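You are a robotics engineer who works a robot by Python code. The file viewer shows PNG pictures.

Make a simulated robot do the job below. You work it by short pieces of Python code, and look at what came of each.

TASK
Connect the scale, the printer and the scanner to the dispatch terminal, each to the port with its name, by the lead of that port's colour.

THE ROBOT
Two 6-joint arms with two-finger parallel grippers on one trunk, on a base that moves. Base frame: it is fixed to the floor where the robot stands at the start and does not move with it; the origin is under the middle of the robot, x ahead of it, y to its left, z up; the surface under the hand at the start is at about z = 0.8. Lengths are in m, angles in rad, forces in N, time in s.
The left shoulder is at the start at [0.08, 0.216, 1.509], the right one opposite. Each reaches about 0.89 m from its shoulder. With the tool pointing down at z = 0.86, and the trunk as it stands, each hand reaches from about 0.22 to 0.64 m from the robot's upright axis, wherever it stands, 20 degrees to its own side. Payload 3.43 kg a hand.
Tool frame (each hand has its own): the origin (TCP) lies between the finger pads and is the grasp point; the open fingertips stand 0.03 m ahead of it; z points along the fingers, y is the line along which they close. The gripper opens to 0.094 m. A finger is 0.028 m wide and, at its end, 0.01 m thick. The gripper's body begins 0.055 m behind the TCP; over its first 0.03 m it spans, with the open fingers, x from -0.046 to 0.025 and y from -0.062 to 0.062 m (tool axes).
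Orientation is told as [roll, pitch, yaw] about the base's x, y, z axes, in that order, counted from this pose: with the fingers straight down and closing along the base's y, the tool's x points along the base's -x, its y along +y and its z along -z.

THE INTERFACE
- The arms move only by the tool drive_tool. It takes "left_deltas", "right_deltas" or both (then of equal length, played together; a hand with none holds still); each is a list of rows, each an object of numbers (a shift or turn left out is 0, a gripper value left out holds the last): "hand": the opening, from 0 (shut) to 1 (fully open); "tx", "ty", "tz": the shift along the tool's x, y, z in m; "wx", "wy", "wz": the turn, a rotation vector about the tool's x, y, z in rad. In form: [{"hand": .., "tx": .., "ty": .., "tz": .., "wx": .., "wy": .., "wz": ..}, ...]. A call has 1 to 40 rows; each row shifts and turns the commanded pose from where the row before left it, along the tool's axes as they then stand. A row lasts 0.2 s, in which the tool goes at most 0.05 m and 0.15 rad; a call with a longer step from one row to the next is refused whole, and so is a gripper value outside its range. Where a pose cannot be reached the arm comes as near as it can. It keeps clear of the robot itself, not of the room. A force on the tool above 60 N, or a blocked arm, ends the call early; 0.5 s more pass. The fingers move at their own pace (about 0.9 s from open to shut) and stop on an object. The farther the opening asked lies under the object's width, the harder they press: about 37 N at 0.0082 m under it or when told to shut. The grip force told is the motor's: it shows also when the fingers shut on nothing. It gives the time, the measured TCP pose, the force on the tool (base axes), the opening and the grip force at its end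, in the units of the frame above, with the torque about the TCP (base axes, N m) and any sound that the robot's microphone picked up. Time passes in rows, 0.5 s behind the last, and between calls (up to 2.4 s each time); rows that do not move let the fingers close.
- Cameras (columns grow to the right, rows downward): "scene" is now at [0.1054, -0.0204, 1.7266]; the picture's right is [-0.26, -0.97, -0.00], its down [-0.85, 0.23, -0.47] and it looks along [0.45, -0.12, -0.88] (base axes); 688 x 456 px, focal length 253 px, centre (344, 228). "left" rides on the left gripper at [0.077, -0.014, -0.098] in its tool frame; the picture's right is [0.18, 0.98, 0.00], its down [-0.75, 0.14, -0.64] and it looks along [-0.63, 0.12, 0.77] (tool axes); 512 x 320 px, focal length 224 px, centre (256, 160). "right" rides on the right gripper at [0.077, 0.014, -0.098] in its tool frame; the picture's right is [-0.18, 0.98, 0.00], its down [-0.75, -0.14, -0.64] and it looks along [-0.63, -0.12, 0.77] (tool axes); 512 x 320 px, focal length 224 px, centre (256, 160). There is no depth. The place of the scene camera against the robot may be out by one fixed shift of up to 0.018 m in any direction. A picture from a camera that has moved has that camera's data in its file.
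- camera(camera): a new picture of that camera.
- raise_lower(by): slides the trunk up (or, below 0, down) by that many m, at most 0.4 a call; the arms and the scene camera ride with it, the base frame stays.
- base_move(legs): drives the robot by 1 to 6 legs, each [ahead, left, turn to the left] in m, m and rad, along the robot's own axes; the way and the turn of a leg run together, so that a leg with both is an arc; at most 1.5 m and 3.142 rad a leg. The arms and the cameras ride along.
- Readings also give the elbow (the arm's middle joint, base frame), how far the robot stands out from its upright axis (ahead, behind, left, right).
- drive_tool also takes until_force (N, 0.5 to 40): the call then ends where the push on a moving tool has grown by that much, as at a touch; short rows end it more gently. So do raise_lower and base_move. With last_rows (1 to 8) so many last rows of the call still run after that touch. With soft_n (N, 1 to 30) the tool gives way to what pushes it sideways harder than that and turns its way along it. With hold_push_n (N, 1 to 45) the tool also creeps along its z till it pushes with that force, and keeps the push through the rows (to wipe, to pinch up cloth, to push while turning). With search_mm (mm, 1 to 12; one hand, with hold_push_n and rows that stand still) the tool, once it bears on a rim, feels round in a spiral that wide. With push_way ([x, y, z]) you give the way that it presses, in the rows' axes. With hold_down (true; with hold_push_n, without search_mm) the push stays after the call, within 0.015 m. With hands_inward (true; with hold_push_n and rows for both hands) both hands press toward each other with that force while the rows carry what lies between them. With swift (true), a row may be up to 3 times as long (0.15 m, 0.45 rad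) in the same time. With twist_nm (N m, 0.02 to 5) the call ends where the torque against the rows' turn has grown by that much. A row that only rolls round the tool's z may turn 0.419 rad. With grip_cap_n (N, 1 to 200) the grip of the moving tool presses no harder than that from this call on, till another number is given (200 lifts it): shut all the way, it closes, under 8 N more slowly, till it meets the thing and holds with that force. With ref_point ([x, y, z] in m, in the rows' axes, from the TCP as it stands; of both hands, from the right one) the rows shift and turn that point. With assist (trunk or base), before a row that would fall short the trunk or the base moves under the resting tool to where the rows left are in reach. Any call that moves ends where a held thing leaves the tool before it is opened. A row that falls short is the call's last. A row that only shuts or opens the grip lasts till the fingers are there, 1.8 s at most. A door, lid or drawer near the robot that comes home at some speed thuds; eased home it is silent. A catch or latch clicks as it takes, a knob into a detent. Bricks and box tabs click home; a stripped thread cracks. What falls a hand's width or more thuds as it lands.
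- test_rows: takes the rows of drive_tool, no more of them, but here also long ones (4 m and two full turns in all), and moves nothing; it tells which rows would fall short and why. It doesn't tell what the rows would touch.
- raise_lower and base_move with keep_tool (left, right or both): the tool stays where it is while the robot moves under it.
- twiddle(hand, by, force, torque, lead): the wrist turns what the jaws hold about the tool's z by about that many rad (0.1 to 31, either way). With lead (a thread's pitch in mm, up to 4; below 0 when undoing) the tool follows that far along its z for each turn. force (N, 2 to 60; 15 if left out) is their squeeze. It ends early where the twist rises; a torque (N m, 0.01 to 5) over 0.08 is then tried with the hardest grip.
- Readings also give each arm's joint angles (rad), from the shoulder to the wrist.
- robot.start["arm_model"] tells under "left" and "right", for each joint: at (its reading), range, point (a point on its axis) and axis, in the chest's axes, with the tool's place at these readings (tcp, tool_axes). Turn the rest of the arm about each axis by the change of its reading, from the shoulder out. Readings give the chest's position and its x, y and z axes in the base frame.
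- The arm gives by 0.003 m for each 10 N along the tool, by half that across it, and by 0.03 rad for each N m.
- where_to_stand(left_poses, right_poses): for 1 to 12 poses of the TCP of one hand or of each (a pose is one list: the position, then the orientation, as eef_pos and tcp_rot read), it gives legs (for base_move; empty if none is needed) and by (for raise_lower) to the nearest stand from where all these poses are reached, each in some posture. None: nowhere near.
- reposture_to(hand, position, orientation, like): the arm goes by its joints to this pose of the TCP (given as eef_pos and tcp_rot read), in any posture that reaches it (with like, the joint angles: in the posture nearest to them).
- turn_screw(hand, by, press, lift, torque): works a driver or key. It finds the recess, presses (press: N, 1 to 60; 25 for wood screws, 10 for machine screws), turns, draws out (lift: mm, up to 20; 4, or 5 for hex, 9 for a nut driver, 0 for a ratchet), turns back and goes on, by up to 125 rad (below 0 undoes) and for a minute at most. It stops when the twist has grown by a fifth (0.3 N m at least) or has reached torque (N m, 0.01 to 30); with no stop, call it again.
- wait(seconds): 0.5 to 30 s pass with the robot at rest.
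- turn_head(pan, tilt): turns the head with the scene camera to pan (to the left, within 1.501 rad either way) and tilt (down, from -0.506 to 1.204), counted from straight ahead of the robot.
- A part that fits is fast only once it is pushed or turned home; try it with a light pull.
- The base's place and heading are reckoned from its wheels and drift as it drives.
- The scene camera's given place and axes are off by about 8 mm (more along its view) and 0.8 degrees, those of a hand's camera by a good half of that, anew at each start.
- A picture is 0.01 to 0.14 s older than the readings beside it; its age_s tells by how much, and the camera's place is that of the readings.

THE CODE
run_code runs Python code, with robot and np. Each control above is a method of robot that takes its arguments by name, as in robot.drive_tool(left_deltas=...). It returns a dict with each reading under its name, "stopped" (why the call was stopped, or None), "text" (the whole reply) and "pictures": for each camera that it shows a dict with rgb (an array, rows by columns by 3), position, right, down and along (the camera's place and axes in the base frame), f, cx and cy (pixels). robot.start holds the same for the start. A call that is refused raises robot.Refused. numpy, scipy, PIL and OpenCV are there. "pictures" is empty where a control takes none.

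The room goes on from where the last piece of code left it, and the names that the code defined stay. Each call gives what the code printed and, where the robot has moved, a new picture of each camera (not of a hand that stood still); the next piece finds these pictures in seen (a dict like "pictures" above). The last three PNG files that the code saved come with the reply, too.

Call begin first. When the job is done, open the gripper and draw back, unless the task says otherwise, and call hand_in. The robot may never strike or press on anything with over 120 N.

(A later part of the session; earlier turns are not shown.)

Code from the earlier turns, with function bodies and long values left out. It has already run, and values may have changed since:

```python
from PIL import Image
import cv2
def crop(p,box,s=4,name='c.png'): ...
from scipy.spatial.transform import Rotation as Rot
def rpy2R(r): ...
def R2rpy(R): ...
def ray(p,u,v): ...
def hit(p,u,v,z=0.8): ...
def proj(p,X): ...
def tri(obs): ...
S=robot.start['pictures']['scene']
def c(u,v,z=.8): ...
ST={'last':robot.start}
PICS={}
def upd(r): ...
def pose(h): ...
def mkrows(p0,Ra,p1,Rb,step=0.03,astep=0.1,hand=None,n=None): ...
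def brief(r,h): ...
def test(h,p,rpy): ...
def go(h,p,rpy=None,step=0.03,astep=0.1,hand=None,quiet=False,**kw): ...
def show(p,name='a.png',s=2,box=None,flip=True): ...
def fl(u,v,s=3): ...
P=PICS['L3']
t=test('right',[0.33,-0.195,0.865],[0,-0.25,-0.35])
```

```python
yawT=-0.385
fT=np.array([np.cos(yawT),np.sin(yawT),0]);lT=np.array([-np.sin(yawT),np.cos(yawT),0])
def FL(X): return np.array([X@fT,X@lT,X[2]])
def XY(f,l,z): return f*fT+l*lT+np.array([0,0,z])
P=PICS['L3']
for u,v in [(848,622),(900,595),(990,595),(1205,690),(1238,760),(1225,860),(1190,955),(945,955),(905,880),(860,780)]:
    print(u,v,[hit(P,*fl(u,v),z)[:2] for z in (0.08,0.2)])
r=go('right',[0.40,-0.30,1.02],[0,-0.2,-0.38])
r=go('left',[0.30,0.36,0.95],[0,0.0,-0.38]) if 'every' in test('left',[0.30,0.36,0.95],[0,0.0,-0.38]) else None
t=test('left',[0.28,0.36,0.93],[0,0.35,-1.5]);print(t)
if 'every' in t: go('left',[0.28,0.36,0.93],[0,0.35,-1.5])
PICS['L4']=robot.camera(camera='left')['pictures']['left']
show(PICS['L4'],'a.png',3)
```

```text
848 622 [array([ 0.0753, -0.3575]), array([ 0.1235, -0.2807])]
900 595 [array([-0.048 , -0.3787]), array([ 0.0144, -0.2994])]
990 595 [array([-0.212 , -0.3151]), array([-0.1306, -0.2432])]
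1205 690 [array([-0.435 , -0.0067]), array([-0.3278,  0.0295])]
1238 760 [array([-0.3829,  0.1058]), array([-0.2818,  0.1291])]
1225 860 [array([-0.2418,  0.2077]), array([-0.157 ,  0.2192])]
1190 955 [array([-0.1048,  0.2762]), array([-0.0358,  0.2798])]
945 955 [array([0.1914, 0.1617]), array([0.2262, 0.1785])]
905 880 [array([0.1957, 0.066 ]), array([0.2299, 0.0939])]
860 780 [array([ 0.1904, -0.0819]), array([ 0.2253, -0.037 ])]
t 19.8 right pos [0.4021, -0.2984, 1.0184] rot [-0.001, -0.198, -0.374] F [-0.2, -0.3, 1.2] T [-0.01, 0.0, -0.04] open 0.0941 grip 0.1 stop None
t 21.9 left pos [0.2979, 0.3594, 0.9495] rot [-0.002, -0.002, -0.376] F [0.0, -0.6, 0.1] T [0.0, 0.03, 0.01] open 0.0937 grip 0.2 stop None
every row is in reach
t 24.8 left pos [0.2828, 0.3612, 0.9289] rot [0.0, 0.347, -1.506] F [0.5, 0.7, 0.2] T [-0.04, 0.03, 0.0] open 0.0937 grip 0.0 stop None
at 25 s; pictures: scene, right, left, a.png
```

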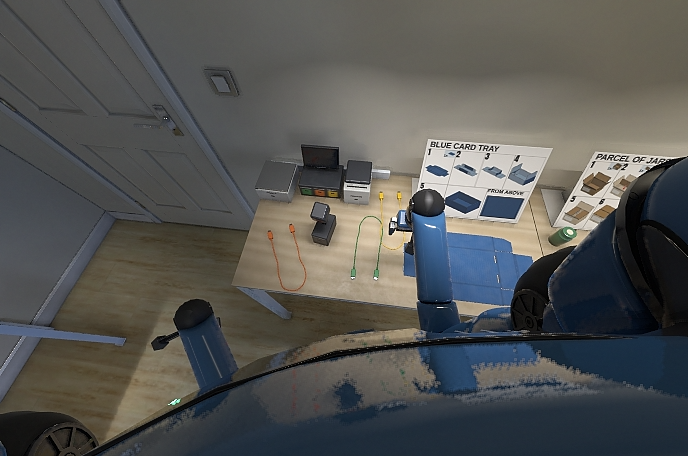

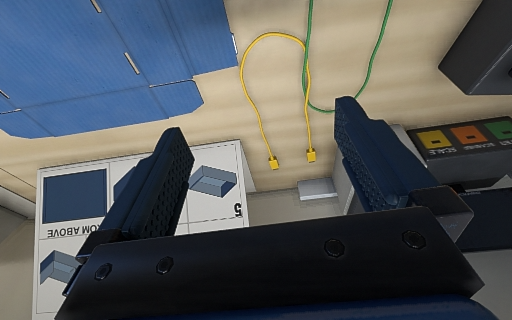

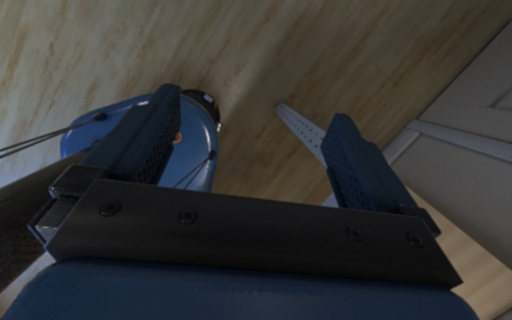

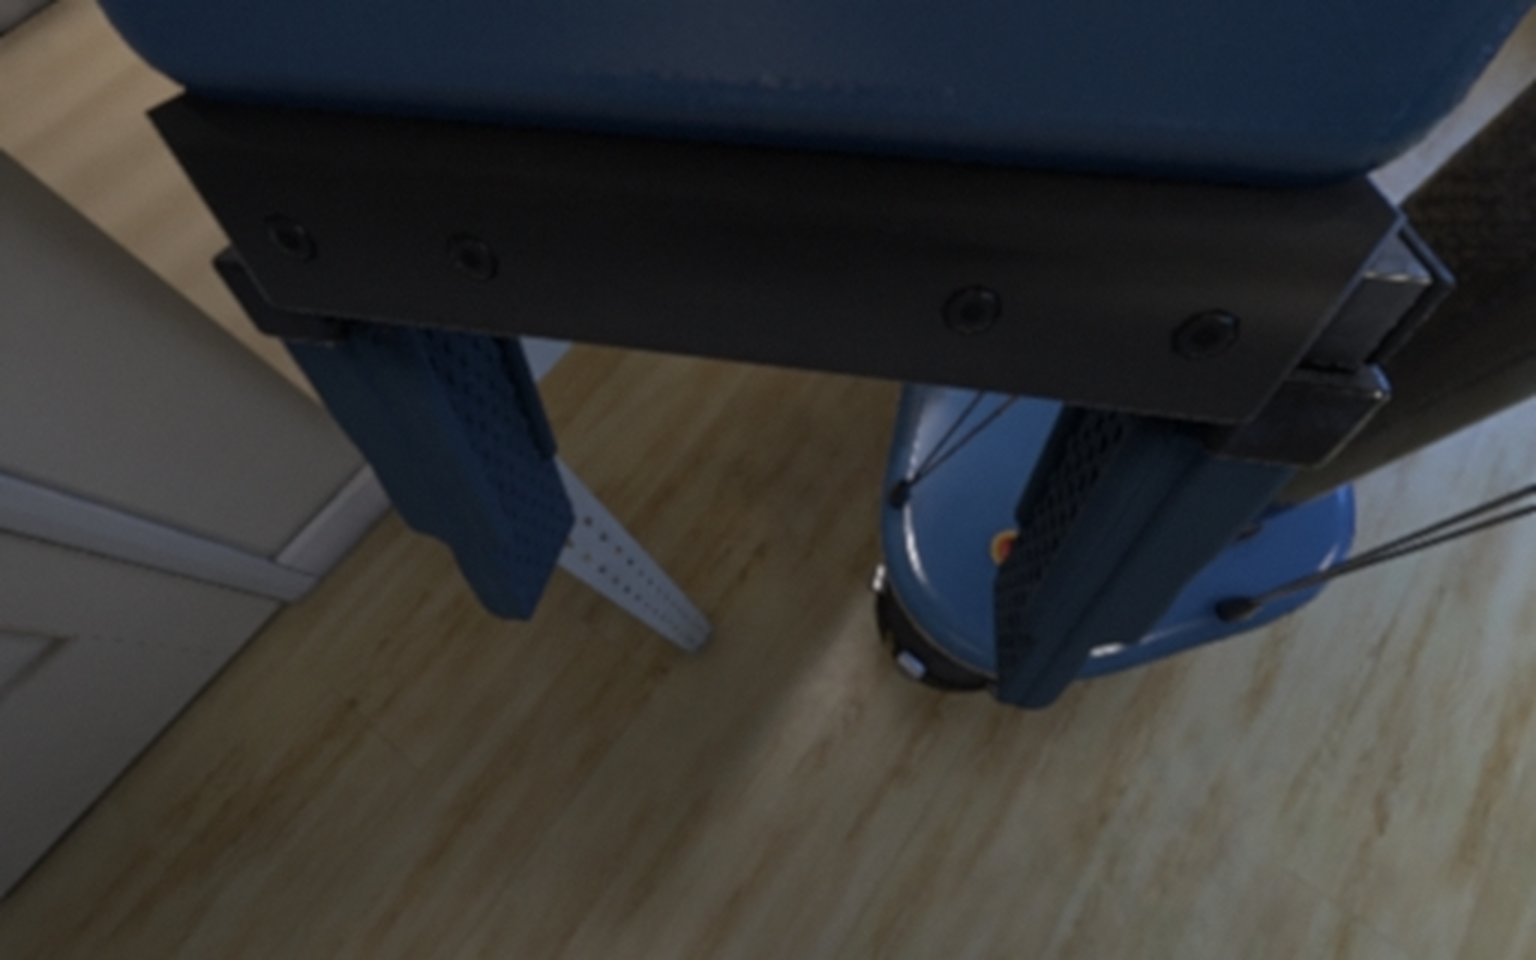

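```python
t=test('left',[0.40,0.55,1.13],[0,-0.5,0.3]);print(t)
if 'every' in t: go('left',[0.40,0.55,1.13],[0,-0.5,0.3])
t=test('right',[0.42,-0.26,1.10],[0,-0.5,-0.38]);print(t)
if 'every' in t: go('right',[0.42,-0.26,1.10],[0,-0.5,-0.38])
r=upd(robot.base_move(legs=[[0.10,0,0]],until_force=10));print(r['text'])
```

```text
every row is in reach
t 29.1 left pos [0.401, 0.549, 1.1322] rot [-0.006, -0.499, 0.304] F [0.2, -0.1, -0.3] T [0.01, 0.0, 0.0] open 0.0937 grip 0.1 stop None
every row is in reach
t 30.4 right pos [0.4194, -0.2598, 1.1001] rot [0.0, -0.504, -0.382] F [-0.4, -0.2, -1.1] T [0.0, 0.0, 0.0] open 0.0941 grip 0.1 stop None
t: 32.8
left_eef_pos: [0.5028, 0.5463, 1.1303]
left_tcp_rot: [-0.001, -0.499, 0.298]
left_force: [-0.9, 0.4, -0.5]
left_wrist_torque: [0.01, -0.02, -0.03]
left_opening: 0.0937
left_finger_force: 0.0
left_joint angles: [0.932, 0.171, 0.0, 2.014, 0.295, -1.765, -0.513]
left_elbow: [0.2371, 0.2934, 1.1586]
right_eef_pos: [0.518, -0.2619, 1.1001]
right_tcp_rot: [0.001, -0.503, -0.385]
right_force: [0.3, 0.1, 0.1]
right_wrist_torque: [-0.01, 0.02, -0.01]
right_opening: 0.0941
right_finger_force: 0.0
right_joint angles: [0.03, -0.222, 0.0, 2.337, -0.168, -1.639, 0.302]
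right_elbow: [0.1382, -0.2166, 1.1482]
trunk travel left (down, up): [-0.84, 0.0]
robot x, y, heading: [0.0945, 0.0002, -0.001]
stands out: [0.466, 0.377, 0.612, 0.323]
chest position: [0.1007, 0.0002, 1.5079]
chest axes: [[1.0, -0.0029, -0.0014], [0.0029, 1.0, -0.0001], [0.0014, 0.0001, 1.0]]
head pan, tilt: [-0.264, 1.082]
at 33 s; pictures: scene, right, left
```

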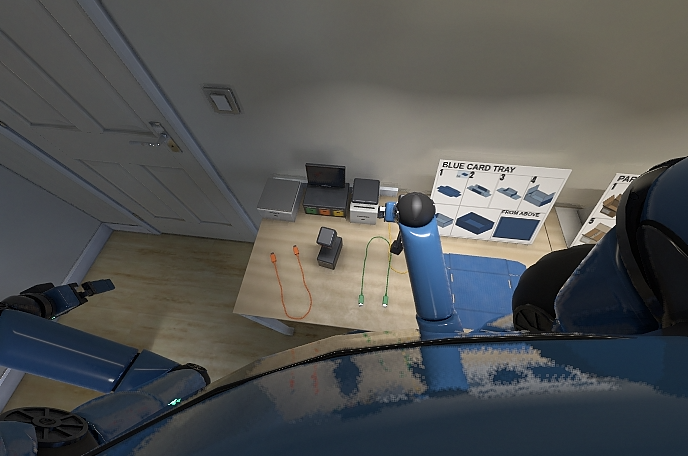

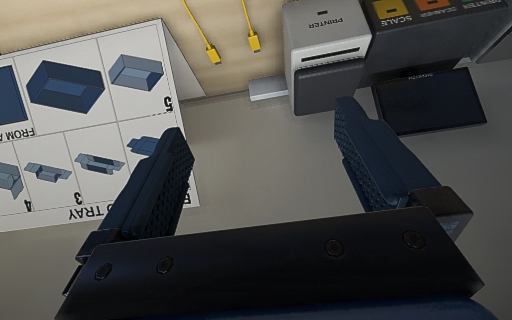

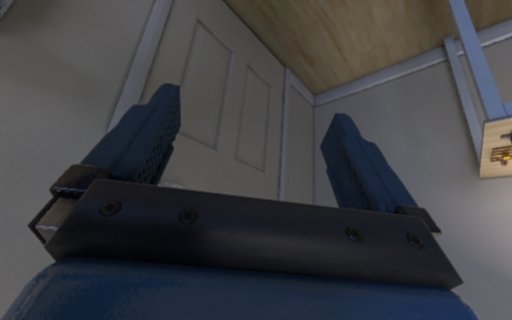

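```python
def snap(h,name):
    r=robot.camera(camera=h); p=r['pictures'][h]
    if h+'_eef_pos' in r: upd(r)
    P_,R_=pose(h); p=dict(p); p['tcp']=P_; p['R']=R_; p['hand']=h
    PICS[name]=p; return p
r=robot.camera(camera='right'); print(r.keys())
r=upd(robot.raise_lower(by=-0.12)); brief(r,'right'); print(r['right_elbow'],r['left_elbow'])
def safe_go(h,p,rpy=None,**kw):
    if rpy is None: rpy=R2rpy(pose(h)[1])
    t=test(h,p,rpy)
    if 'every' not in t:
        print('NOT MOVED',t); return None
    return go(h,p,rpy,**kw)
views=[(0.60,-0.10,0.96,0,-0.45,-0.385),(0.58,-0.22,0.98,0,-0.5,-0.8),(0.56,-0.25,0.95,0.2,-0.45,-0.1),(0.58,-0.08,0.92,0,-0.5,0.2),(0.55,-0.02,0.95,-0.2,-0.45,-0.9),(0.62,-0.02,0.90,0,-0.5,-0.2)]
for i,v in enumerate(views):
    if safe_go('right',XY(*v[:3]),v[3:]) is not None:
        robot.wait(seconds=0.5)
        snap('right','C%d'%i)
def sheet(names,fn='a.png',cols=2,s=1):
    ims=[Image.fromarray(PICS[n]['rgb']).rotate(180).resize((int(512*s),int(320*s)),Image.LANCZOS) for n in names if n in PICS]
    W,H=ims[0].size; rows=(len(ims)+cols-1)//cols
    o=Image.new('RGB',(W*cols,H*rows))
    for i,im in enumerate(ims): o.paste(im,((i%cols)*W,(i//cols)*H))
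    o.save(fn)
sheet(['C%d'%i for i in range(6)],s=1.5)
```

```text
dict_keys(['stopped', 'text', 'taken', 'pictures'])
t 34.8 right pos [0.5176, -0.2616, 0.98] rot [0.001, -0.503, -0.385] F [0.2, 0.4, 0.2] T [0.01, 0.02, 0.0] open 0.0941 grip 0.2 stop None
[0.1364, -0.2172, 1.029] [0.2385, 0.2934, 1.0389]
t 35.8 right pos [0.5164, -0.318, 0.9594] rot [0.001, -0.447, -0.385] F [-0.2, -0.4, 0.1] T [-0.05, -0.02, 0.01] open 0.0941 grip 0.1 stop None
t 37.9 right pos [0.4543, -0.4198, 0.9825] rot [0.0, -0.508, -0.797] F [-0.1, 0.3, -0.4] T [-0.02, 0.02, 0.02] open 0.0941 grip 0.0 stop None
t 40.6 right pos [0.4263, -0.4453, 0.9486] rot [0.198, -0.448, -0.107] F [0.1, 0.8, -0.6] T [-0.01, 0.01, 0.0] open 0.0941 grip 0.2 stop None
t 42.8 right pos [0.51, -0.2907, 0.9192] rot [0.001, -0.497, 0.205] F [-0.4, -0.1, -0.1] T [-0.03, -0.01, -0.02] open 0.0941 grip 0.1 stop None
t 46.3 right pos [0.4989, -0.2225, 0.9515] rot [-0.196, -0.453, -0.909] F [1.4, 0.9, -0.5] T [0.02, -0.04, 0.03] open 0.0941 grip 0.1 stop None
t 49.1 right pos [0.5678, -0.2528, 0.8977] rot [0.003, -0.499, -0.195] F [-0.8, 0.2, -0.6] T [0.02, 0.0, 0.0] open 0.0941 grip 0.1 stop None
at 50 s; pictures: scene, right, left, a.png
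```

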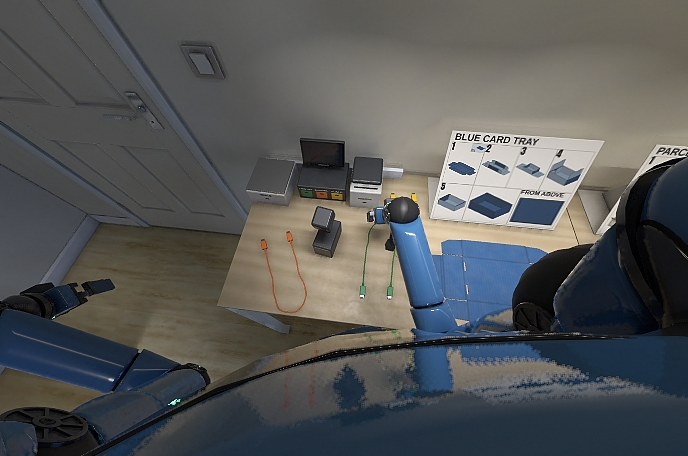

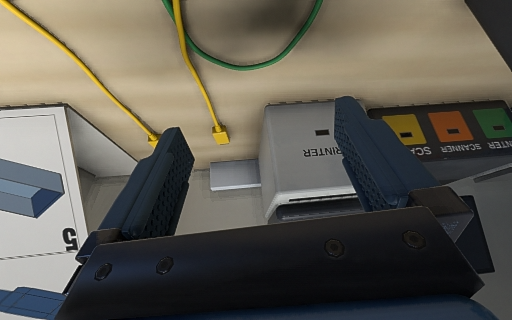

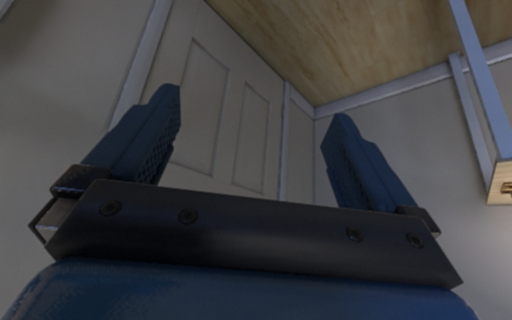

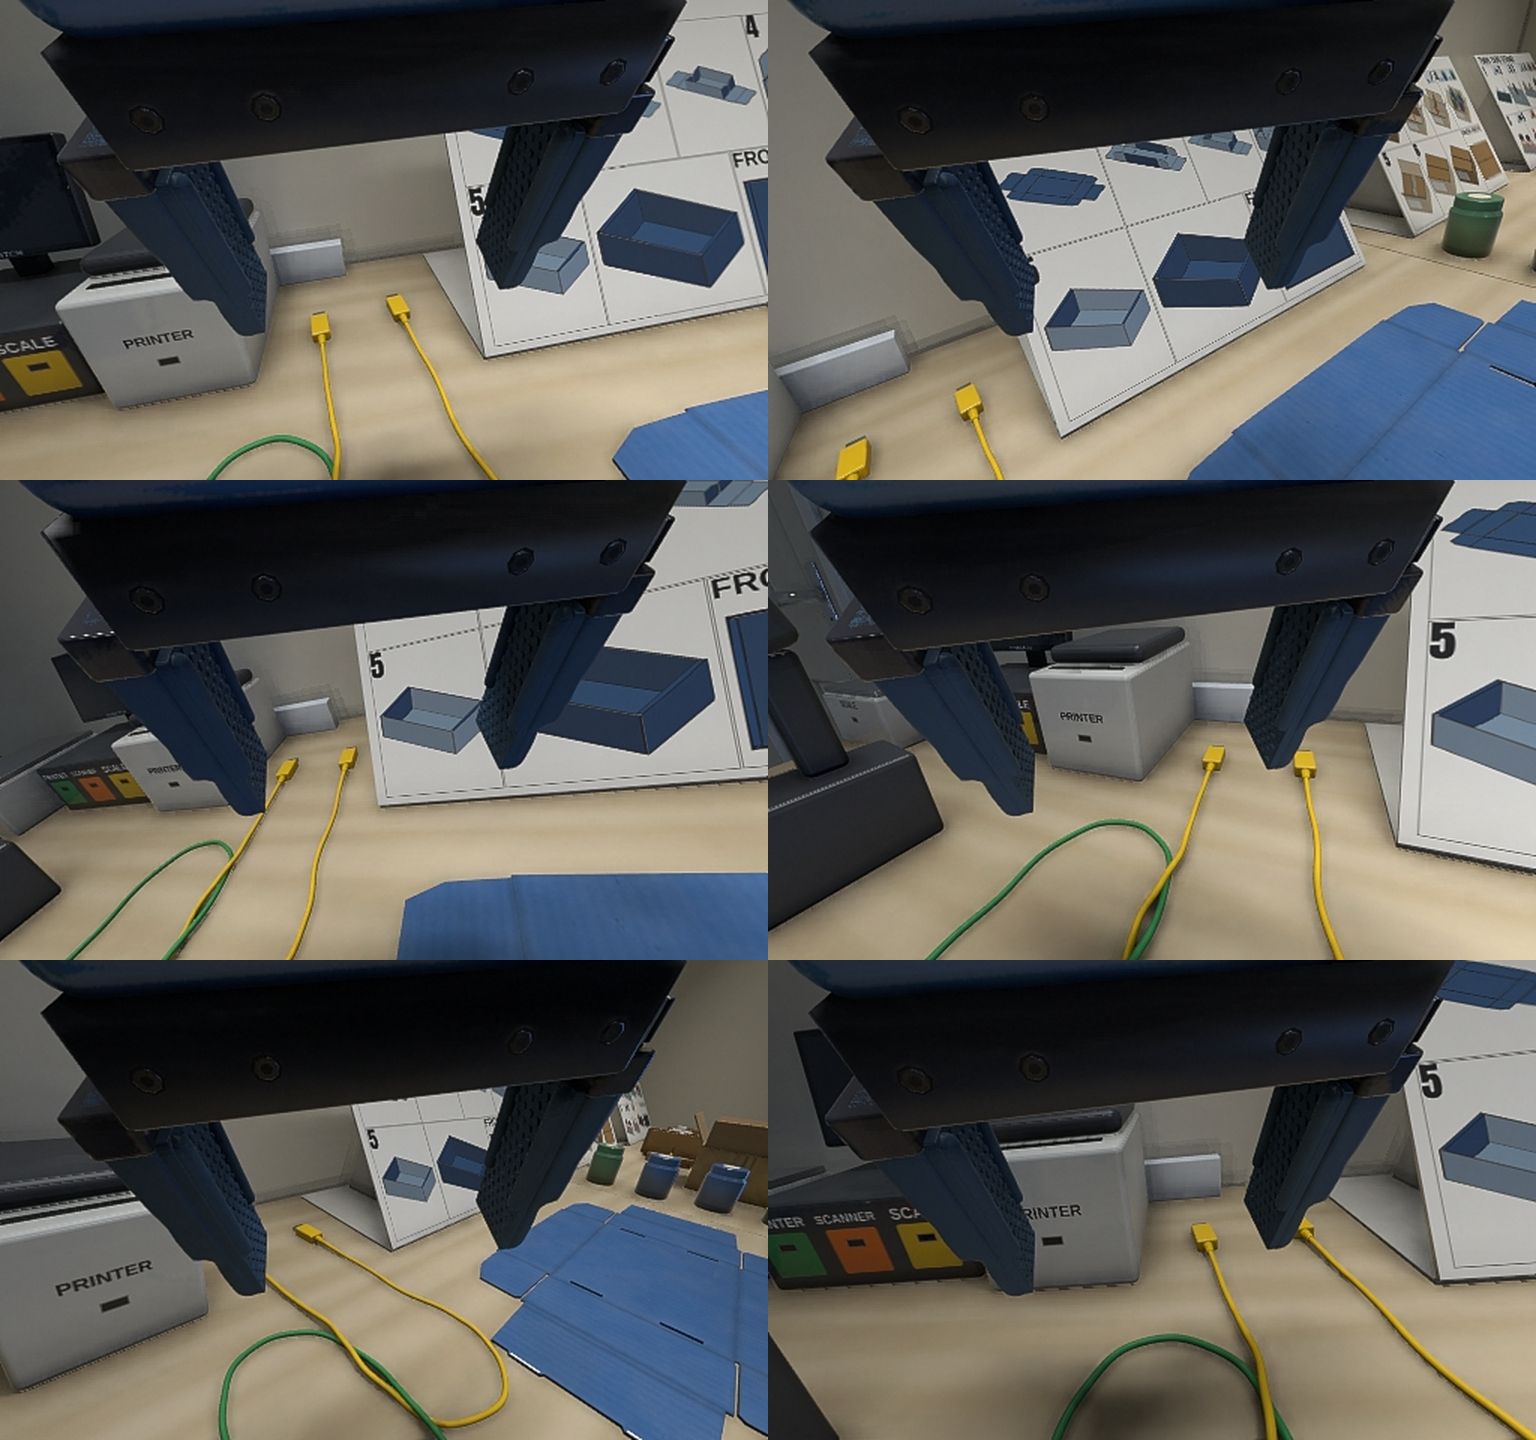

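```python
from scipy.optimize import least_squares
from scipy import ndimage as ndi
def gray(p): return cv2.cvtColor(p['rgb'],cv2.COLOR_RGB2GRAY).astype(np.float32)
def blob(p,u,v,w=10,h=7,dark=True,ch=None):
    # centre of dark slot near (u,v) (continuous coords: pixel centre at +0.5)
    g=p['rgb'].max(2).astype(np.float32) if ch is None else p['rgb'][...,ch].astype(np.float32)
    K=8
    x0,y0=int(u)-w,int(v)-h
    sub=g[max(y0,0):y0+2*h+1,max(x0,0):x0+2*w+1]; x0=max(x0,0);y0=max(y0,0)
    big=cv2.resize(sub,None,fx=K,fy=K,interpolation=cv2.INTER_CUBIC)
    cx,cy=int((u-x0)*K),int((v-y0)*K)
    loc=big[max(cy-2*K,0):cy+2*K,max(cx-2*K,0):cx+2*K]
    lo=np.percentile(loc,15); hi=np.median(big)
    m=big<(lo+hi)/2
    lab,n=ndi.label(m)
    cs=ndi.center_of_mass(m,lab,range(1,n+1)); ar=ndi.sum(m,lab,range(1,n+1))
    k=np.argmin([np.hypot(c[1]-cx,c[0]-cy)+(1e3 if a<2*K*K else 0) for c,a in zip(cs,ar)])
    return x0+(cs[k][1]+.5)/K,y0+(cs[k][0]+.5)/K
def corner(p,u,v,w=3):
    c=np.array([[[u-.5,v-.5]]],np.float32)
    cv2.cornerSubPix(gray(p),c,(w,w),(-1,-1),(3,50,0.001))
    return float(c[0,0,0]+.5),float(c[0,0,1]+.5)
def sh(i,u,v): return 512-(u-768*(i%2))/1.5,320-(v-480*(i//2))/1.5
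raw={'pport':('b',[(0,168,360),(2,173,784),(3,1085,738),(4,114,1304),(5,1052,1240)]),
'yport':('b',[(0,40,367),(5,933,1236),(2,125,781)]),
'sign':('c',[(0,485,357),(1,1061,436),(2,380,806),(3,1399,845),(4,391,1249),(5,1436,1283)]),
'b5l':('c',[(1,1044,320),(2,381,715),(3,1432,711),(4,382,1174),(5,1442,1143)]),
'b5t':('c',[(1,1070,288),(2,402,687),(3,1501,681),(4,396,1157),(5,1484,1113)]),
'b6t':('c',[(0,632,189),(1,1179,234),(4,451,1136)]),
'b6b':('c',[(0,707,287),(1,1247,306),(2,645,754)]),
'b6bl':('c',[(0,605,261),(1,1164,307),(4,442,1178)]),
'b5b':('c',[(0,563,295),(1,1132,346),(2,456,753),(4,416,1202)]),
'trk':('c',[(0,341,238),(1,895,317),(2,331,699),(5,1220,1153)]),
}
OBS={}
tiles=[]
for n,(k,l) in raw.items():
    o=[]
    for i,u,v in l:
        p=PICS['C%d'%i];u,v=sh(i,u,v)
        uu,vv=(blob(p,u,v,*((4,3) if i==2 else (12,7))) if k=='b' else corner(p,u,v))
        o.append((p,uu,vv))
        t=cv2.warpAffine(p['rgb'],np.array([[6,0,60-6*(uu-.5)],[0,6,60-6*(vv-.5)]],np.float32),(120,120),flags=cv2.INTER_CUBIC)
        cv2.circle(t,(60,60),2,(255,0,0),-1);tiles.append(t)
    OBS[n]=o; X,e=tri(o); print(n,FL(X),[list(x) for x in e])
while len(tiles)%10: tiles.append(np.zeros_like(tiles[0]))
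Image.fromarray(np.vstack([np.hstack(tiles[i:i+10]) for i in range(0,len(tiles),10)])).save('a.png')
```

```text
pport [0.7027 0.0541 0.8424] [[np.float64(-0.2), np.float64(0.3)], [np.float64(0.1), np.float64(1.0)], [np.float64(0.5), np.float64(-0.2)], [np.float64(-0.1), np.float64(0.4)], [np.float64(-0.3), np.float64(-2.0)]]
yport [0.7227 0.156  0.8421] [[np.float64(0.3), np.float64(0.1)], [np.float64(-0.7), np.float64(-1.7)], [np.float64(0.4), np.float64(0.9)]]
sign [ 0.6812 -0.1855  0.8065] [[np.float64(-0.7), np.float64(-0.0)], [np.float64(-0.6), np.float64(1.3)], [np.float64(0.1), np.float64(0.0)], [np.float64(2.7), np.float64(-1.4)], [np.float64(-0.2), np.float64(1.2)], [np.float64(0.7), np.float64(-0.8)]]
b5l [ 0.7187 -0.1989  0.8827] [[np.float64(-0.7), np.float64(-1.6)], [np.float64(0.1), np.float64(3.3)], [np.float64(1.4), np.float64(2.4)], [np.float64(-1.5), np.float64(-0.3)], [np.float64(2.3), np.float64(-4.1)]]
b5t [ 0.7257 -0.225   0.9005] [[np.float64(0.8), np.float64(0.3)], [np.float64(-1.2), np.float64(0.7)], [np.float64(5.2), np.float64(-0.8)], [np.float64(-1.7), np.float64(1.1)], [np.float64(0.7), np.float64(-2.2)]]
b6t [ 0.7393 -0.3469  0.9118] [[np.float64(0.2), np.float64(-0.6)], [np.float64(-0.1), np.float64(0.1)], [np.float64(0.0), np.float64(0.4)]]
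b6b [ 0.6909 -0.3984  0.8277] [[np.float64(-0.2), np.float64(-0.1)], [np.float64(0.2), np.float64(0.1)], [np.float64(-0.1), np.float64(0.0)]]
b6bl [ 0.7062 -0.2999  0.8617] [[np.float64(0.4), np.float64(1.0)], [np.float64(0.9), np.float64(1.2)], [np.float64(-0.8), np.float64(-1.4)]]
b5b [ 0.7053 -0.2613  0.8379] [[np.float64(3.1), np.float64(0.1)], [np.float64(1.4), np.float64(1.2)], [np.float64(-1.1), np.float64(0.9)], [np.float64(-2.4), np.float64(-1.2)]]
trk [ 0.8686 -0.0839  0.8495] [[np.float64(-1.2), np.float64(0.9)], [np.float64(0.8), np.float64(-3.1)], [np.float64(-0.3), np.float64(0.9)], [np.float64(0.8), np.float64(0.6)]]
at 50 s; pictures: a.png
```

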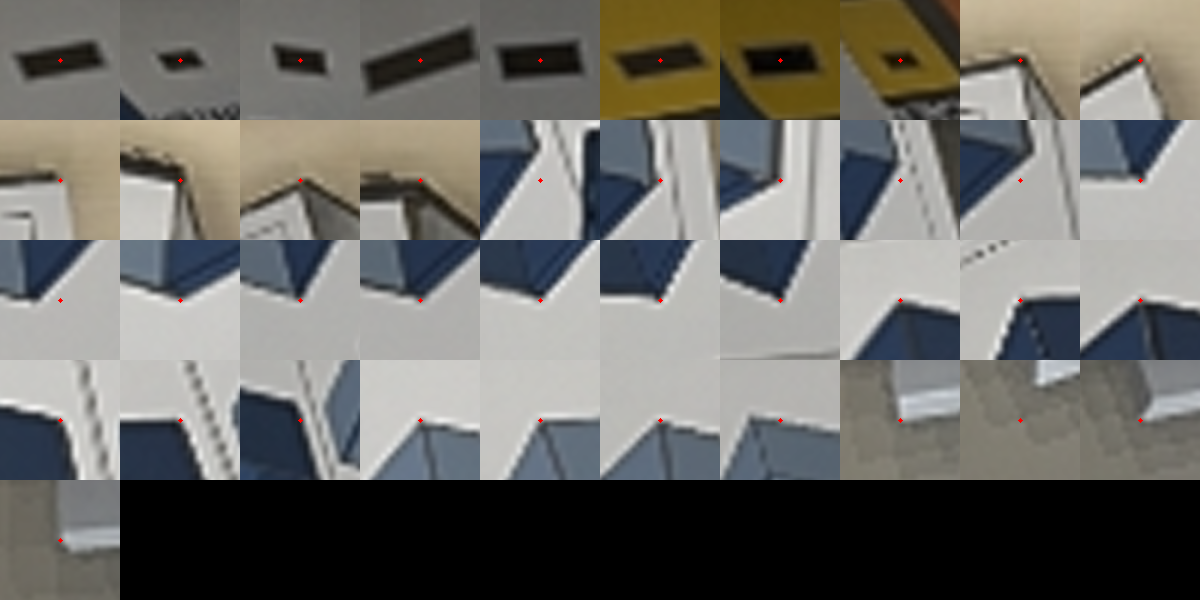

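```python
def Rc(p): return np.array([p['right'],p['down'],p['along']]).T
def rectify(p,O,a,b,W,H,res):
    gx,gy=np.meshgrid(np.arange(W)*res,np.arange(H)*res)
    X=O+gx[...,None]*a+gy[...,None]*b
    d=(X-p['position'])@Rc(p)
    z=np.where(d[...,2]>0.01,d[...,2],np.nan)
    u=np.nan_to_num(p['cx']+p['f']*d[...,0]/z-.5,nan=-9);v=np.nan_to_num(p['cy']+p['f']*d[...,1]/z-.5,nan=-9)
    return cv2.remap(p['rgb'],u.astype(np.float32),v.astype(np.float32),cv2.INTER_CUBIC),u,v
# gripper mask for right camera (open)
MASK=np.zeros((320,512),np.uint8)
cv2.fillPoly(MASK,[np.array([(0,320),(55,290),(75,235),(100,220),(135,160),(165,122),(184,122),(199,158),(182,228),(360,210),(330,140),(330,92),(356,92),(390,118),(445,183),(480,205),(512,270),(512,320)])],1)
def plane_matches(names,O,a,b,W,H,res,half=14,srch=10,thr=0.9):
    rec=[]
    for n in names:
        p=PICS[n];im,u,v=rectify(p,O,a,b,W,H,res)
        ok=(u>1)&(u<510)&(v>1)&(v<318)
        ok&=MASK[np.clip(v,0,319).astype(int),np.clip(u,0,511).astype(int)]==0
        rec.append((cv2.GaussianBlur(cv2.cvtColor(im,cv2.COLOR_RGB2GRAY).astype(np.float32),(0,0),1.2),ok))
    pts=[]
    for k,(g,ok) in enumerate(rec):
        m=ndi.binary_erosion(ok,iterations=half+2,structure=np.ones((3,3))).astype(np.uint8)
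        for (x,y,_) in pts: cv2.circle(m,(x,y),12,0,-1)
        cs=cv2.goodFeaturesToTrack(g,30,0.15,12,mask=m,blockSize=9)
        if cs is not None: pts+=[(int(c[0,0]),int(c[0,1]),k) for c in cs]
    out=[]
    for x,y,k in pts:
        if x<half+srch or y<half+srch or x>=W-half-srch or y>=H-half-srch: continue
        T=rec[k][0][y-half:y+half+1,x-half:x+half+1];o=[]
        for j,(g,ok) in enumerate(rec):
            if not ok[y-half-3:y+half+4,x-half-3:x+half+4].all(): continue
            c=cv2.matchTemplate(g[y-half-srch:y+half+srch+1,x-half-srch:x+half+srch+1],T,cv2.TM_CCOEFF_NORMED)
            iy,ix=np.unravel_index(c.argmax(),c.shape)
            if c.max()<thr or min(ix,iy)==0 or max(ix,iy)==2*srch: continue
            dx=.5*(c[iy,ix-1]-c[iy,ix+1])/(c[iy,ix-1]-2*c[iy,ix]+c[iy,ix+1]);dy=.5*(c[iy-1,ix]-c[iy+1,ix])/(c[iy-1,ix]-2*c[iy,ix]+c[iy+1,ix])
            X=O+(x+ix-srch+dx)*res*a+(y+iy-srch+dy)*res*b
            o.append((PICS[names[j]],*proj(PICS[names[j]],X)))
        if len(o)>=3: out.append(o)
    return out
A_=tri(OBS['sign'])[0];B_=tri(OBS['b6b'])[0];C_=tri(OBS['b6t'])[0]
nrm=np.cross(B_-A_,C_-A_);nrm/=np.linalg.norm(nrm)
a=np.cross([0,0,1],nrm);a/=np.linalg.norm(a); a*=np.sign(a@(B_-A_)); b=np.cross(nrm,a); b*=-np.sign(b[2])
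names=['C%d'%i for i in range(6)]
M=plane_matches(names,A_-0.02*a-0.26*b,a,b,420,290,0.001)
print(len(M),[len(o) for o in M])
def corr(p,x):
    q=dict(p);R=Rc(p)@Rot.from_rotvec(x[:3]).as_matrix()
    q['position']=p['position']+Rc(p)@x[3:6];q['right'],q['down'],q['along']=R.T
    if len(x)>6: q['f']=p['f']*(1+x[6])
    return q
def fitcal(tracks,nx=6,sr=0.002,st=0.0004):
    ids={}
    for o in tracks:
        for p,_,_ in o: ids.setdefault(id(p),(len(ids),p))
    def res(x):
        cam={k:corr(corr(p,x[nx+6*i:nx+6*i+6]),x[:nx]) for k,(i,p) in ids.items()}
        e=[]
        for o in tracks:
            oo=[(cam[id(p)],u,v) for p,u,v in o]
            A=np.zeros((3,3));bb=np.zeros(3)
            for p,u,v in oo:
                c,d=ray(p,u,v);Mx=np.eye(3)-np.outer(d,d);A+=Mx;bb+=Mx@c
            X=np.linalg.solve(A,bb)
            e+=[(proj(p,X)-[u,v])/0.3 for p,u,v in oo]
        return np.concatenate(e+[x[:3]/0.008,x[3:6]/0.004,x[6:nx]/0.01,x[nx:]/np.tile([sr]*3+[st]*3,len(ids))])
    s=least_squares(res,np.zeros(nx+6*len(ids)),loss='soft_l1',x_scale=0.002)
    cov=np.linalg.inv(s.jac.T@s.jac)
    print('cal',s.x[:nx],'sd',np.sqrt(np.diag(cov))[:nx],'rms px',0.3*np.sqrt(np.mean(s.fun[:-len(s.x)]**2)))
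    print(s.x[nx:].reshape(-1,6))
    return s.x[:nx]
TR=M+[OBS['pport'],OBS['yport'],OBS['b6b'],OBS['b6t']]
cal=fitcal(TR)
```

```text
12 [3, 3, 3, 5, 3, 3, 4, 4, 3, 5, 4, 3]
cal [ 0.0001  0.0048  0.0119 -0.0035 -0.001   0.0038] sd [0.0028 0.0044 0.0039 0.0011 0.0034 0.0014] rms px 0.4242737571606941
[[-0.0005 -0.0016 -0.002  -0.0002  0.0002 -0.0011]
 [ 0.0022  0.0005  0.0023  0.0001 -0.0002  0.0002]
 [-0.0018 -0.      0.0001  0.      0.0001 -0.0001]
 [-0.001   0.0005 -0.0001  0.0001  0.0001 -0.0001]
 [-0.0005  0.0011  0.0008  0.0001 -0.      0.0001]
 [ 0.0033 -0.0005 -0.0005 -0.0001 -0.0003  0.0003]]
at 50 s; pictures: none, as the robot has not moved
```

```python
# nominal mounts from the start data
MNT={}
for h in ('left','right'):
    L_=[]
    for n,p in PICS.items():
        if p.get('hand')==h: L_.append((p['R'].T@(p['position']-p['tcp']),p['R'].T@Rc(p)))
    p=robot.start['pictures'][h];R=rpy2R(robot.start[h+'_tcp_rot']);t=np.array(robot.start[h+'_eef_pos'])
    print(h,R.T@(p['position']-t),'\n',R.T@Rc(p))
    for a_,b_ in L_: print(a_,b_[:,2])
p=PICS['C3']
im=Image.fromarray(p['rgb']).crop((70,80,450,300)).resize((1520,880),Image.BICUBIC)
im=Image.fromarray((255*(np.array(im)/255.)**0.55).astype(np.uint8)); im.save('a.png')
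```

```text
left [ 0.0764 -0.016  -0.0951] 
 [[ 0.1867 -0.7535 -0.6303]
 [ 0.9824  0.1429  0.1201]
 [-0.0005 -0.6417  0.767 ]]
right [ 0.0789  0.0151 -0.097 ] 
 [[-0.1856 -0.755  -0.6289]
 [ 0.9826 -0.1423 -0.1191]
 [ 0.0005 -0.6401  0.7684]]
[ 0.0753  0.0149 -0.0969] [-0.6317 -0.1176  0.7662]
[ 0.0758  0.0137 -0.0977] [-0.6303 -0.1182  0.7673]
[ 0.0764  0.0145 -0.0981] [-0.6288 -0.1147  0.7691]
[ 0.0792  0.0145 -0.0992] [-0.6325 -0.1169  0.7658]
[ 0.0751  0.0127 -0.0963] [-0.6289 -0.1158  0.7688]
[ 0.0772  0.0159 -0.0995] [-0.6311 -0.1222  0.766 ]
at 50 s; pictures: a.png
```

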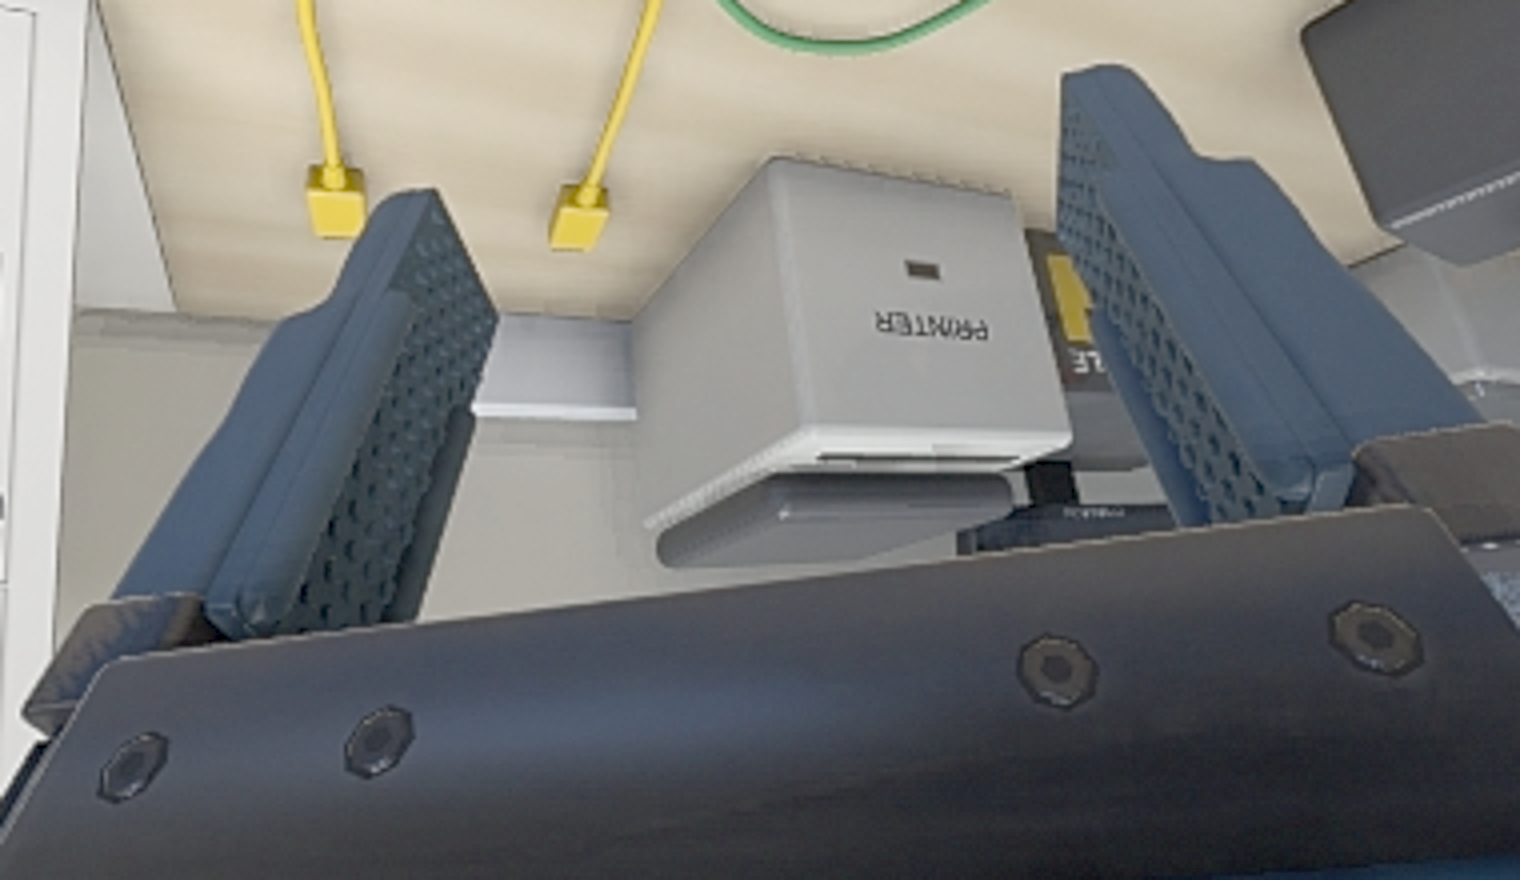

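```python
def snap(h,name=None,w=0.5):
    if w: upd(robot.wait(seconds=w))
    p=dict(robot.camera(camera=h)['pictures'][h])
    P_,R_=pose(h); p['tcp']=P_; p['R']=R_; p['hand']=h; p['joints']=ST['last'][h+'_joint angles'];p['chest']=(ST['last']['chest position'],ST['last']['chest axes'])
    if name: PICS[name]=p
    return p
for i in range(3):
    p=snap('right');print(p['tcp'],R2rpy(p['R']),p['position'],p['R'].T@(p['position']-p['tcp']),p['R'].T@p['along'],p['joints'])
for i in range(5):
    r=upd(robot.drive_tool(right_deltas=[dict(tz=-0.004*(-1)**i)]));print('   ',r['right_eef_pos'],r['right_tcp_rot'])
    p=snap('right','D%d'%i);print(p['tcp'],R2rpy(p['R']),p['position'],p['R'].T@(p['position']-p['tcp']),p['R'].T@p['along'],p['joints'],blob(p,*proj(p,tri(OBS['pport'])[0])),proj(p,tri(OBS['pport'])[0]))
```

```text
[ 0.568  -0.2528  0.8977] [ 0.002 -0.499 -0.198] [ 0.4576 -0.215   0.9482] [ 0.0774  0.0155 -0.0997] [-0.6313 -0.119   0.7664] [0.052, -0.161, 0.0, 2.014, -0.068, -1.358, 0.14]
[ 0.5679 -0.2528  0.8977] [ 0.002 -0.499 -0.198] [ 0.4576 -0.215   0.9482] [ 0.0773  0.0156 -0.0996] [-0.6313 -0.119   0.7664] [0.052, -0.161, 0.0, 2.014, -0.068, -1.358, 0.14]
[ 0.5679 -0.2528  0.8977] [ 0.002 -0.499 -0.198] [ 0.4576 -0.215   0.9482] [ 0.0773  0.0156 -0.0996] [-0.6313 -0.119   0.7664] [0.052, -0.161, 0.0, 2.014, -0.068, -1.358, 0.14]
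    [0.5667, -0.2516, 0.9022] [0.002, -0.501, -0.198]
[ 0.5666 -0.2517  0.9019] [ 0.002 -0.499 -0.198] [ 0.4571 -0.2155  0.9498] [ 0.0776  0.0141 -0.0968] [-0.6319 -0.1187  0.7659] [0.051, -0.162, 0.0, 2.028, -0.068, -1.37, 0.14] (np.float64(321.04998527679624), np.float64(129.8802561837456)) [322.1471 129.3667]
    [0.5692, -0.2525, 0.8992] [0.001, -0.498, -0.197]
[ 0.5691 -0.2525  0.8995] [ 0.002 -0.5   -0.198] [ 0.4583 -0.2141  0.9492] [ 0.0781  0.0161 -0.0993] [-0.6301 -0.117   0.7677] [0.052, -0.157, 0.0, 2.016, -0.068, -1.363, 0.138] (np.float64(321.78954778157), np.float64(130.8125284414107)) [320.3684 130.0731]
    [0.5649, -0.2516, 0.9037] [0.002, -0.5, -0.198]
[ 0.5652 -0.2516  0.9034] [ 0.002 -0.5   -0.198] [ 0.4545 -0.2156  0.9533] [ 0.0775  0.0137 -0.0992] [-0.6301 -0.1189  0.7673] [0.054, -0.164, 0.0, 2.033, -0.068, -1.375, 0.136] (np.float64(321.4659237726098), np.float64(128.88960829222458)) [321.8238 127.6595]
    [0.5671, -0.2521, 0.8991] [0.002, -0.497, -0.196]
[ 0.567  -0.2521  0.8995] [-0.    -0.501 -0.197] [ 0.457  -0.2161  0.9486] [ 0.0772  0.0138 -0.0983] [-0.6292 -0.1179  0.7682] [0.054, -0.159, 0.0, 2.019, -0.066, -1.365, 0.136] (np.float64(322.40074384007437), np.float64(130.64653068340306)) [322.9755 130.5851]
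    [0.5653, -0.2501, 0.9041] [0.0, -0.501, -0.197]
[ 0.5653 -0.2502  0.9038] [-0.    -0.501 -0.197] [ 0.4563 -0.2142  0.9535] [ 0.0761  0.014  -0.0983] [-0.63   -0.1162  0.7679] [0.051, -0.161, 0.0, 2.033, -0.07, -1.379, 0.14] (np.float64(320.2865298154283), np.float64(128.04584713677235)) [319.7183 126.9559]
at 56 s; pictures: scene, right
```

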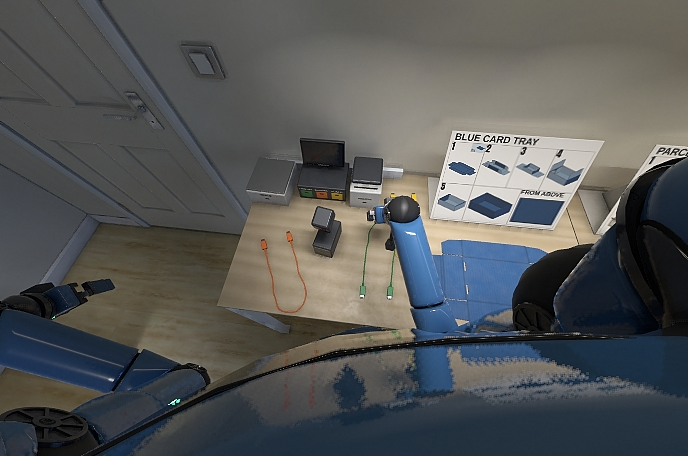

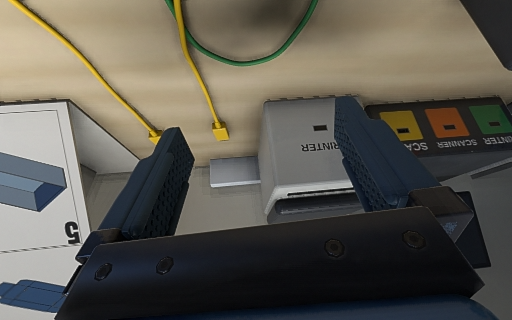

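```python
def nomR(h):
    s=1 if h=='right' else -1
    Ms=[p['R'].T@Rc(p) for p in PICS.values() if p.get('hand')=='right']
    R=Rot.from_matrix(np.array(Ms)).mean().as_matrix()
    if h=='left': R=np.diag([1,-1,1])@R@np.diag([-1,1,1])
    return R
NOM={h:(np.array([0.077,0.014*(1 if h=='right' else -1),-0.098]),nomR(h)) for h in ('left','right')}
print(NOM)
def fuse(p):
    # best estimate of TCP pose from both readings
    t,Rm=NOM[p['hand']]
    R2=Rc(p)@Rm.T
    R=Rot.from_matrix(np.array([R2,p['R']])).mean().as_matrix()
    return (p['position']-R@t+p['tcp'])/2,R
CAL={'left':np.zeros(6),'right':cal.copy()}
def mount(h,x=None):
    x=CAL[h] if x is None else x
    t,Rm=NOM[h]; return t+Rm@x[3:6],Rm@Rot.from_rotvec(x[:3]).as_matrix()
def toolcam(h,x=None):
    t,R=mount(h,x); return dict(position=t,right=R[:,0],down=R[:,1],along=R[:,2],f=223.8,cx=256.,cy=160.)
def cam(p,x=None):
    P_,R_=fuse(p);t,R=mount(p['hand'],x);q=dict(p);q['position']=P_+R_@t;q['right'],q['down'],q['along']=(R_@R).T;return q
def hitplane(p,u,v,O,n):
    o,d=ray(p,u,v);return o+d*((np.array(O)-o)@n)/(d@n)
tipsR=[(335.25,98.75,1,0),(334.5,137,1,1),(179,127.5,-1,0),(194.5,159.5,-1,1)]
for x in (np.zeros(6),cal):
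    print([hitplane(toolcam('right',x),u,v,[0,0.047*s,0],np.array([0,1,0])) for u,v,s,k in tipsR])
def fit2(h,tracks,tips,screws,x0):
    ids={}
    for o in tracks:
        for p,_,_ in o: ids.setdefault(id(p),(len(ids),p))
    def res(x):
        cams={k:corr(cam(p,x[:6]),x[12+6*i:18+6*i]) for k,(i,p) in ids.items()}
        e=[]
        for o in tracks:
            oo=[(cams[id(p)],u,v) for p,u,v in o]
            A=np.zeros((3,3));bb=np.zeros(3)
            for p,u,v in oo:
                c,d=ray(p,u,v);Mx=np.eye(3)-np.outer(d,d);A+=Mx;bb+=Mx@c
            X=np.linalg.solve(A,bb)
            e+=[(proj(p,X)-[u,v])/0.35 for p,u,v in oo]
        tc=toolcam(h,x[:6])
        for u,v,s,k in tips: e.append((proj(tc,[(0.0125+x[6])*(1,-1)[k],s*0.047,0.03+x[7]])-[u,v])/0.5)
        for u,v,s,k in screws: e.append((proj(tc,[0.025+x[8],s*((0.02,0.04)[k]+x[10+k]),-0.065+x[9]])-[u,v])/0.5)
        return np.concatenate(e+[x[:3]/0.008,x[3:6]/0.004,[x[6]/0.003,x[7]/0.001],x[8:12]/0.02,x[12:]/np.tile([0.0015]*3+[0.0006]*3,len(ids))])
    s=least_squares(res,np.r_[x0,np.zeros(6+6*len(ids))],loss='soft_l1',x_scale=0.002)
    cov=np.linalg.inv(s.jac.T@s.jac)
    print('cal',s.x[:12],'sd',np.sqrt(np.diag(cov))[:12],'rms',np.sqrt(np.mean(s.fun**2)))
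    return s.x
screwsR=[(70+133/4,80+767/4,-1,1),(70+379/4,80+741/4,-1,0),(70+1056/4,80+670/4,1,0),(70+1376/4,80+637/4,1,1)]
x=fit2('right',TR,tipsR,screwsR,cal);CAL['right']=x[:6]
print(mount('right'))
print([hitplane(toolcam('right'),u,v,[0,0.047*s,0],np.array([0,1,0])) for u,v,s,k in tipsR])
for n in ('pport','yport','sign'):
    X,e=tri([(cam(p),u,v) for p,u,v in OBS[n]]);print(n,FL(X),np.array(e).ravel())
```

```text
{'left': (array([ 0.077, -0.014, -0.098]), array([[ 0.1841, -0.7541, -0.6304],
       [ 0.9829,  0.1415,  0.1176],
       [ 0.0005, -0.6413,  0.7673]])), 'right': (array([ 0.077,  0.014, -0.098]), array([[-0.1841, -0.7541, -0.6304],
       [ 0.9829, -0.1415, -0.1176],
       [-0.0005, -0.6413,  0.7673]]))}
[array([0.017 , 0.047 , 0.0176]), array([-0.0073,  0.047 ,  0.0157]), array([ 0.0129, -0.047 ,  0.0226]), array([-0.014 , -0.047 ,  0.0231])]
[array([0.0106, 0.047 , 0.0302]), array([-0.0162,  0.047 ,  0.0288]), array([ 0.015 , -0.047 ,  0.0211]), array([-0.0105, -0.047 ,  0.0212])]
cal [-0.0012  0.0007  0.0117 -0.0013 -0.003   0.0057  0.0007 -0.0027 -0.0009  0.0001  0.0012 -0.0013] sd [0.0022 0.0031 0.0017 0.0005 0.0012 0.0013 0.0002 0.0018 0.0013 0.0019 0.0005 0.0009] rms 1.032126706494582
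(array([ 0.0759,  0.0125, -0.0917]), array([[-0.1924, -0.7512, -0.6314],
       [ 0.9813, -0.1529, -0.1171],
       [-0.0086, -0.6422,  0.7665]]))
[array([0.0133, 0.047 , 0.0273]), array([-0.0124,  0.047 ,  0.0262]), array([ 0.0131, -0.047 ,  0.027 ]), array([-0.0129, -0.047 ,  0.0269])]
pport [0.7045 0.0518 0.8405] [-0.3  0.4  0.5  0.1 -0.2  0.1  0.6 -0.  -0.6 -0.8]
yport [0.7275 0.1552 0.8397] [ 0.1  0.5 -0.4 -0.9  0.3  0.2]
sign [ 0.6833 -0.1851  0.8024] [-0.1  0.5  0.2 -1.   0.1 -0.6 -0.5 -1.3  1.1  0.5 -1.6  0.7]
at 56 s; pictures: none, as the robot has not moved
```

```python
views=[(0.58,-0.04,0.95,0,-0.5,0.6),(0.58,-0.02,0.96,0,-0.6,1.15),(0.48,-0.02,0.94,0,-0.55,0.6),(0.43,0.10,0.92,0,-0.5,-0.1),(0.43,0.19,0.92,0,-0.5,-0.6),(0.47,0.30,0.95,0,-0.5,-0.9)]
for i,v in enumerate(views):
    if safe_go('right',XY(*v[:3]),v[3:]) is None: break
    snap('right','E%d'%i);print(ST['last']['right_elbow'])
sheet(['E%d'%i for i in range(6)],s=1.5)
```

```text
t 58.4 right pos [0.5245, -0.2551, 0.9496] rot [0.003, -0.504, 0.6] F [-0.7, 0.0, -0.6] T [-0.01, 0.03, -0.02] open 0.0941 grip 0.1 stop None
[0.1595, -0.2106, 1.0206]
t 60.5 right pos [0.5279, -0.237, 0.9611] rot [0.01, -0.597, 1.151] F [-0.5, 0.4, -0.4] T [0.01, 0.01, -0.02] open 0.0941 grip 0.0 stop None
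[0.2044, -0.2277, 1.0218]
t 62.8 right pos [0.4399, -0.1987, 0.9381] rot [-0.009, -0.553, 0.606] F [0.9, 0.2, 0.9] T [-0.05, -0.02, 0.0] open 0.0941 grip 0.0 stop None
[0.0425, -0.1816, 1.0515]
t 65.4 right pos [0.4343, -0.0696, 0.9214] rot [-0.004, -0.501, -0.106] F [-0.2, -0.2, -0.7] T [-0.02, -0.03, -0.02] open 0.0941 grip 0.0 stop None
[0.1148, -0.279, 1.0343]
t 67.4 right pos [0.4701, 0.015, 0.9214] rot [0.003, -0.502, -0.603] F [1.1, 0.1, -0.3] T [0.03, 0.01, 0.01] open 0.0941 grip 0.1 stop None
[0.2052, -0.1798, 1.0279]
t 69.2 right pos [0.5485, 0.0989, 0.9478] rot [0.002, -0.5, -0.899] F [-0.1, -0.4, 0.6] T [0.01, -0.02, 0.0] open 0.0941 grip 0.0 stop None
[0.2907, -0.0736, 1.0774]
at 70 s; pictures: scene, right, a.png
```

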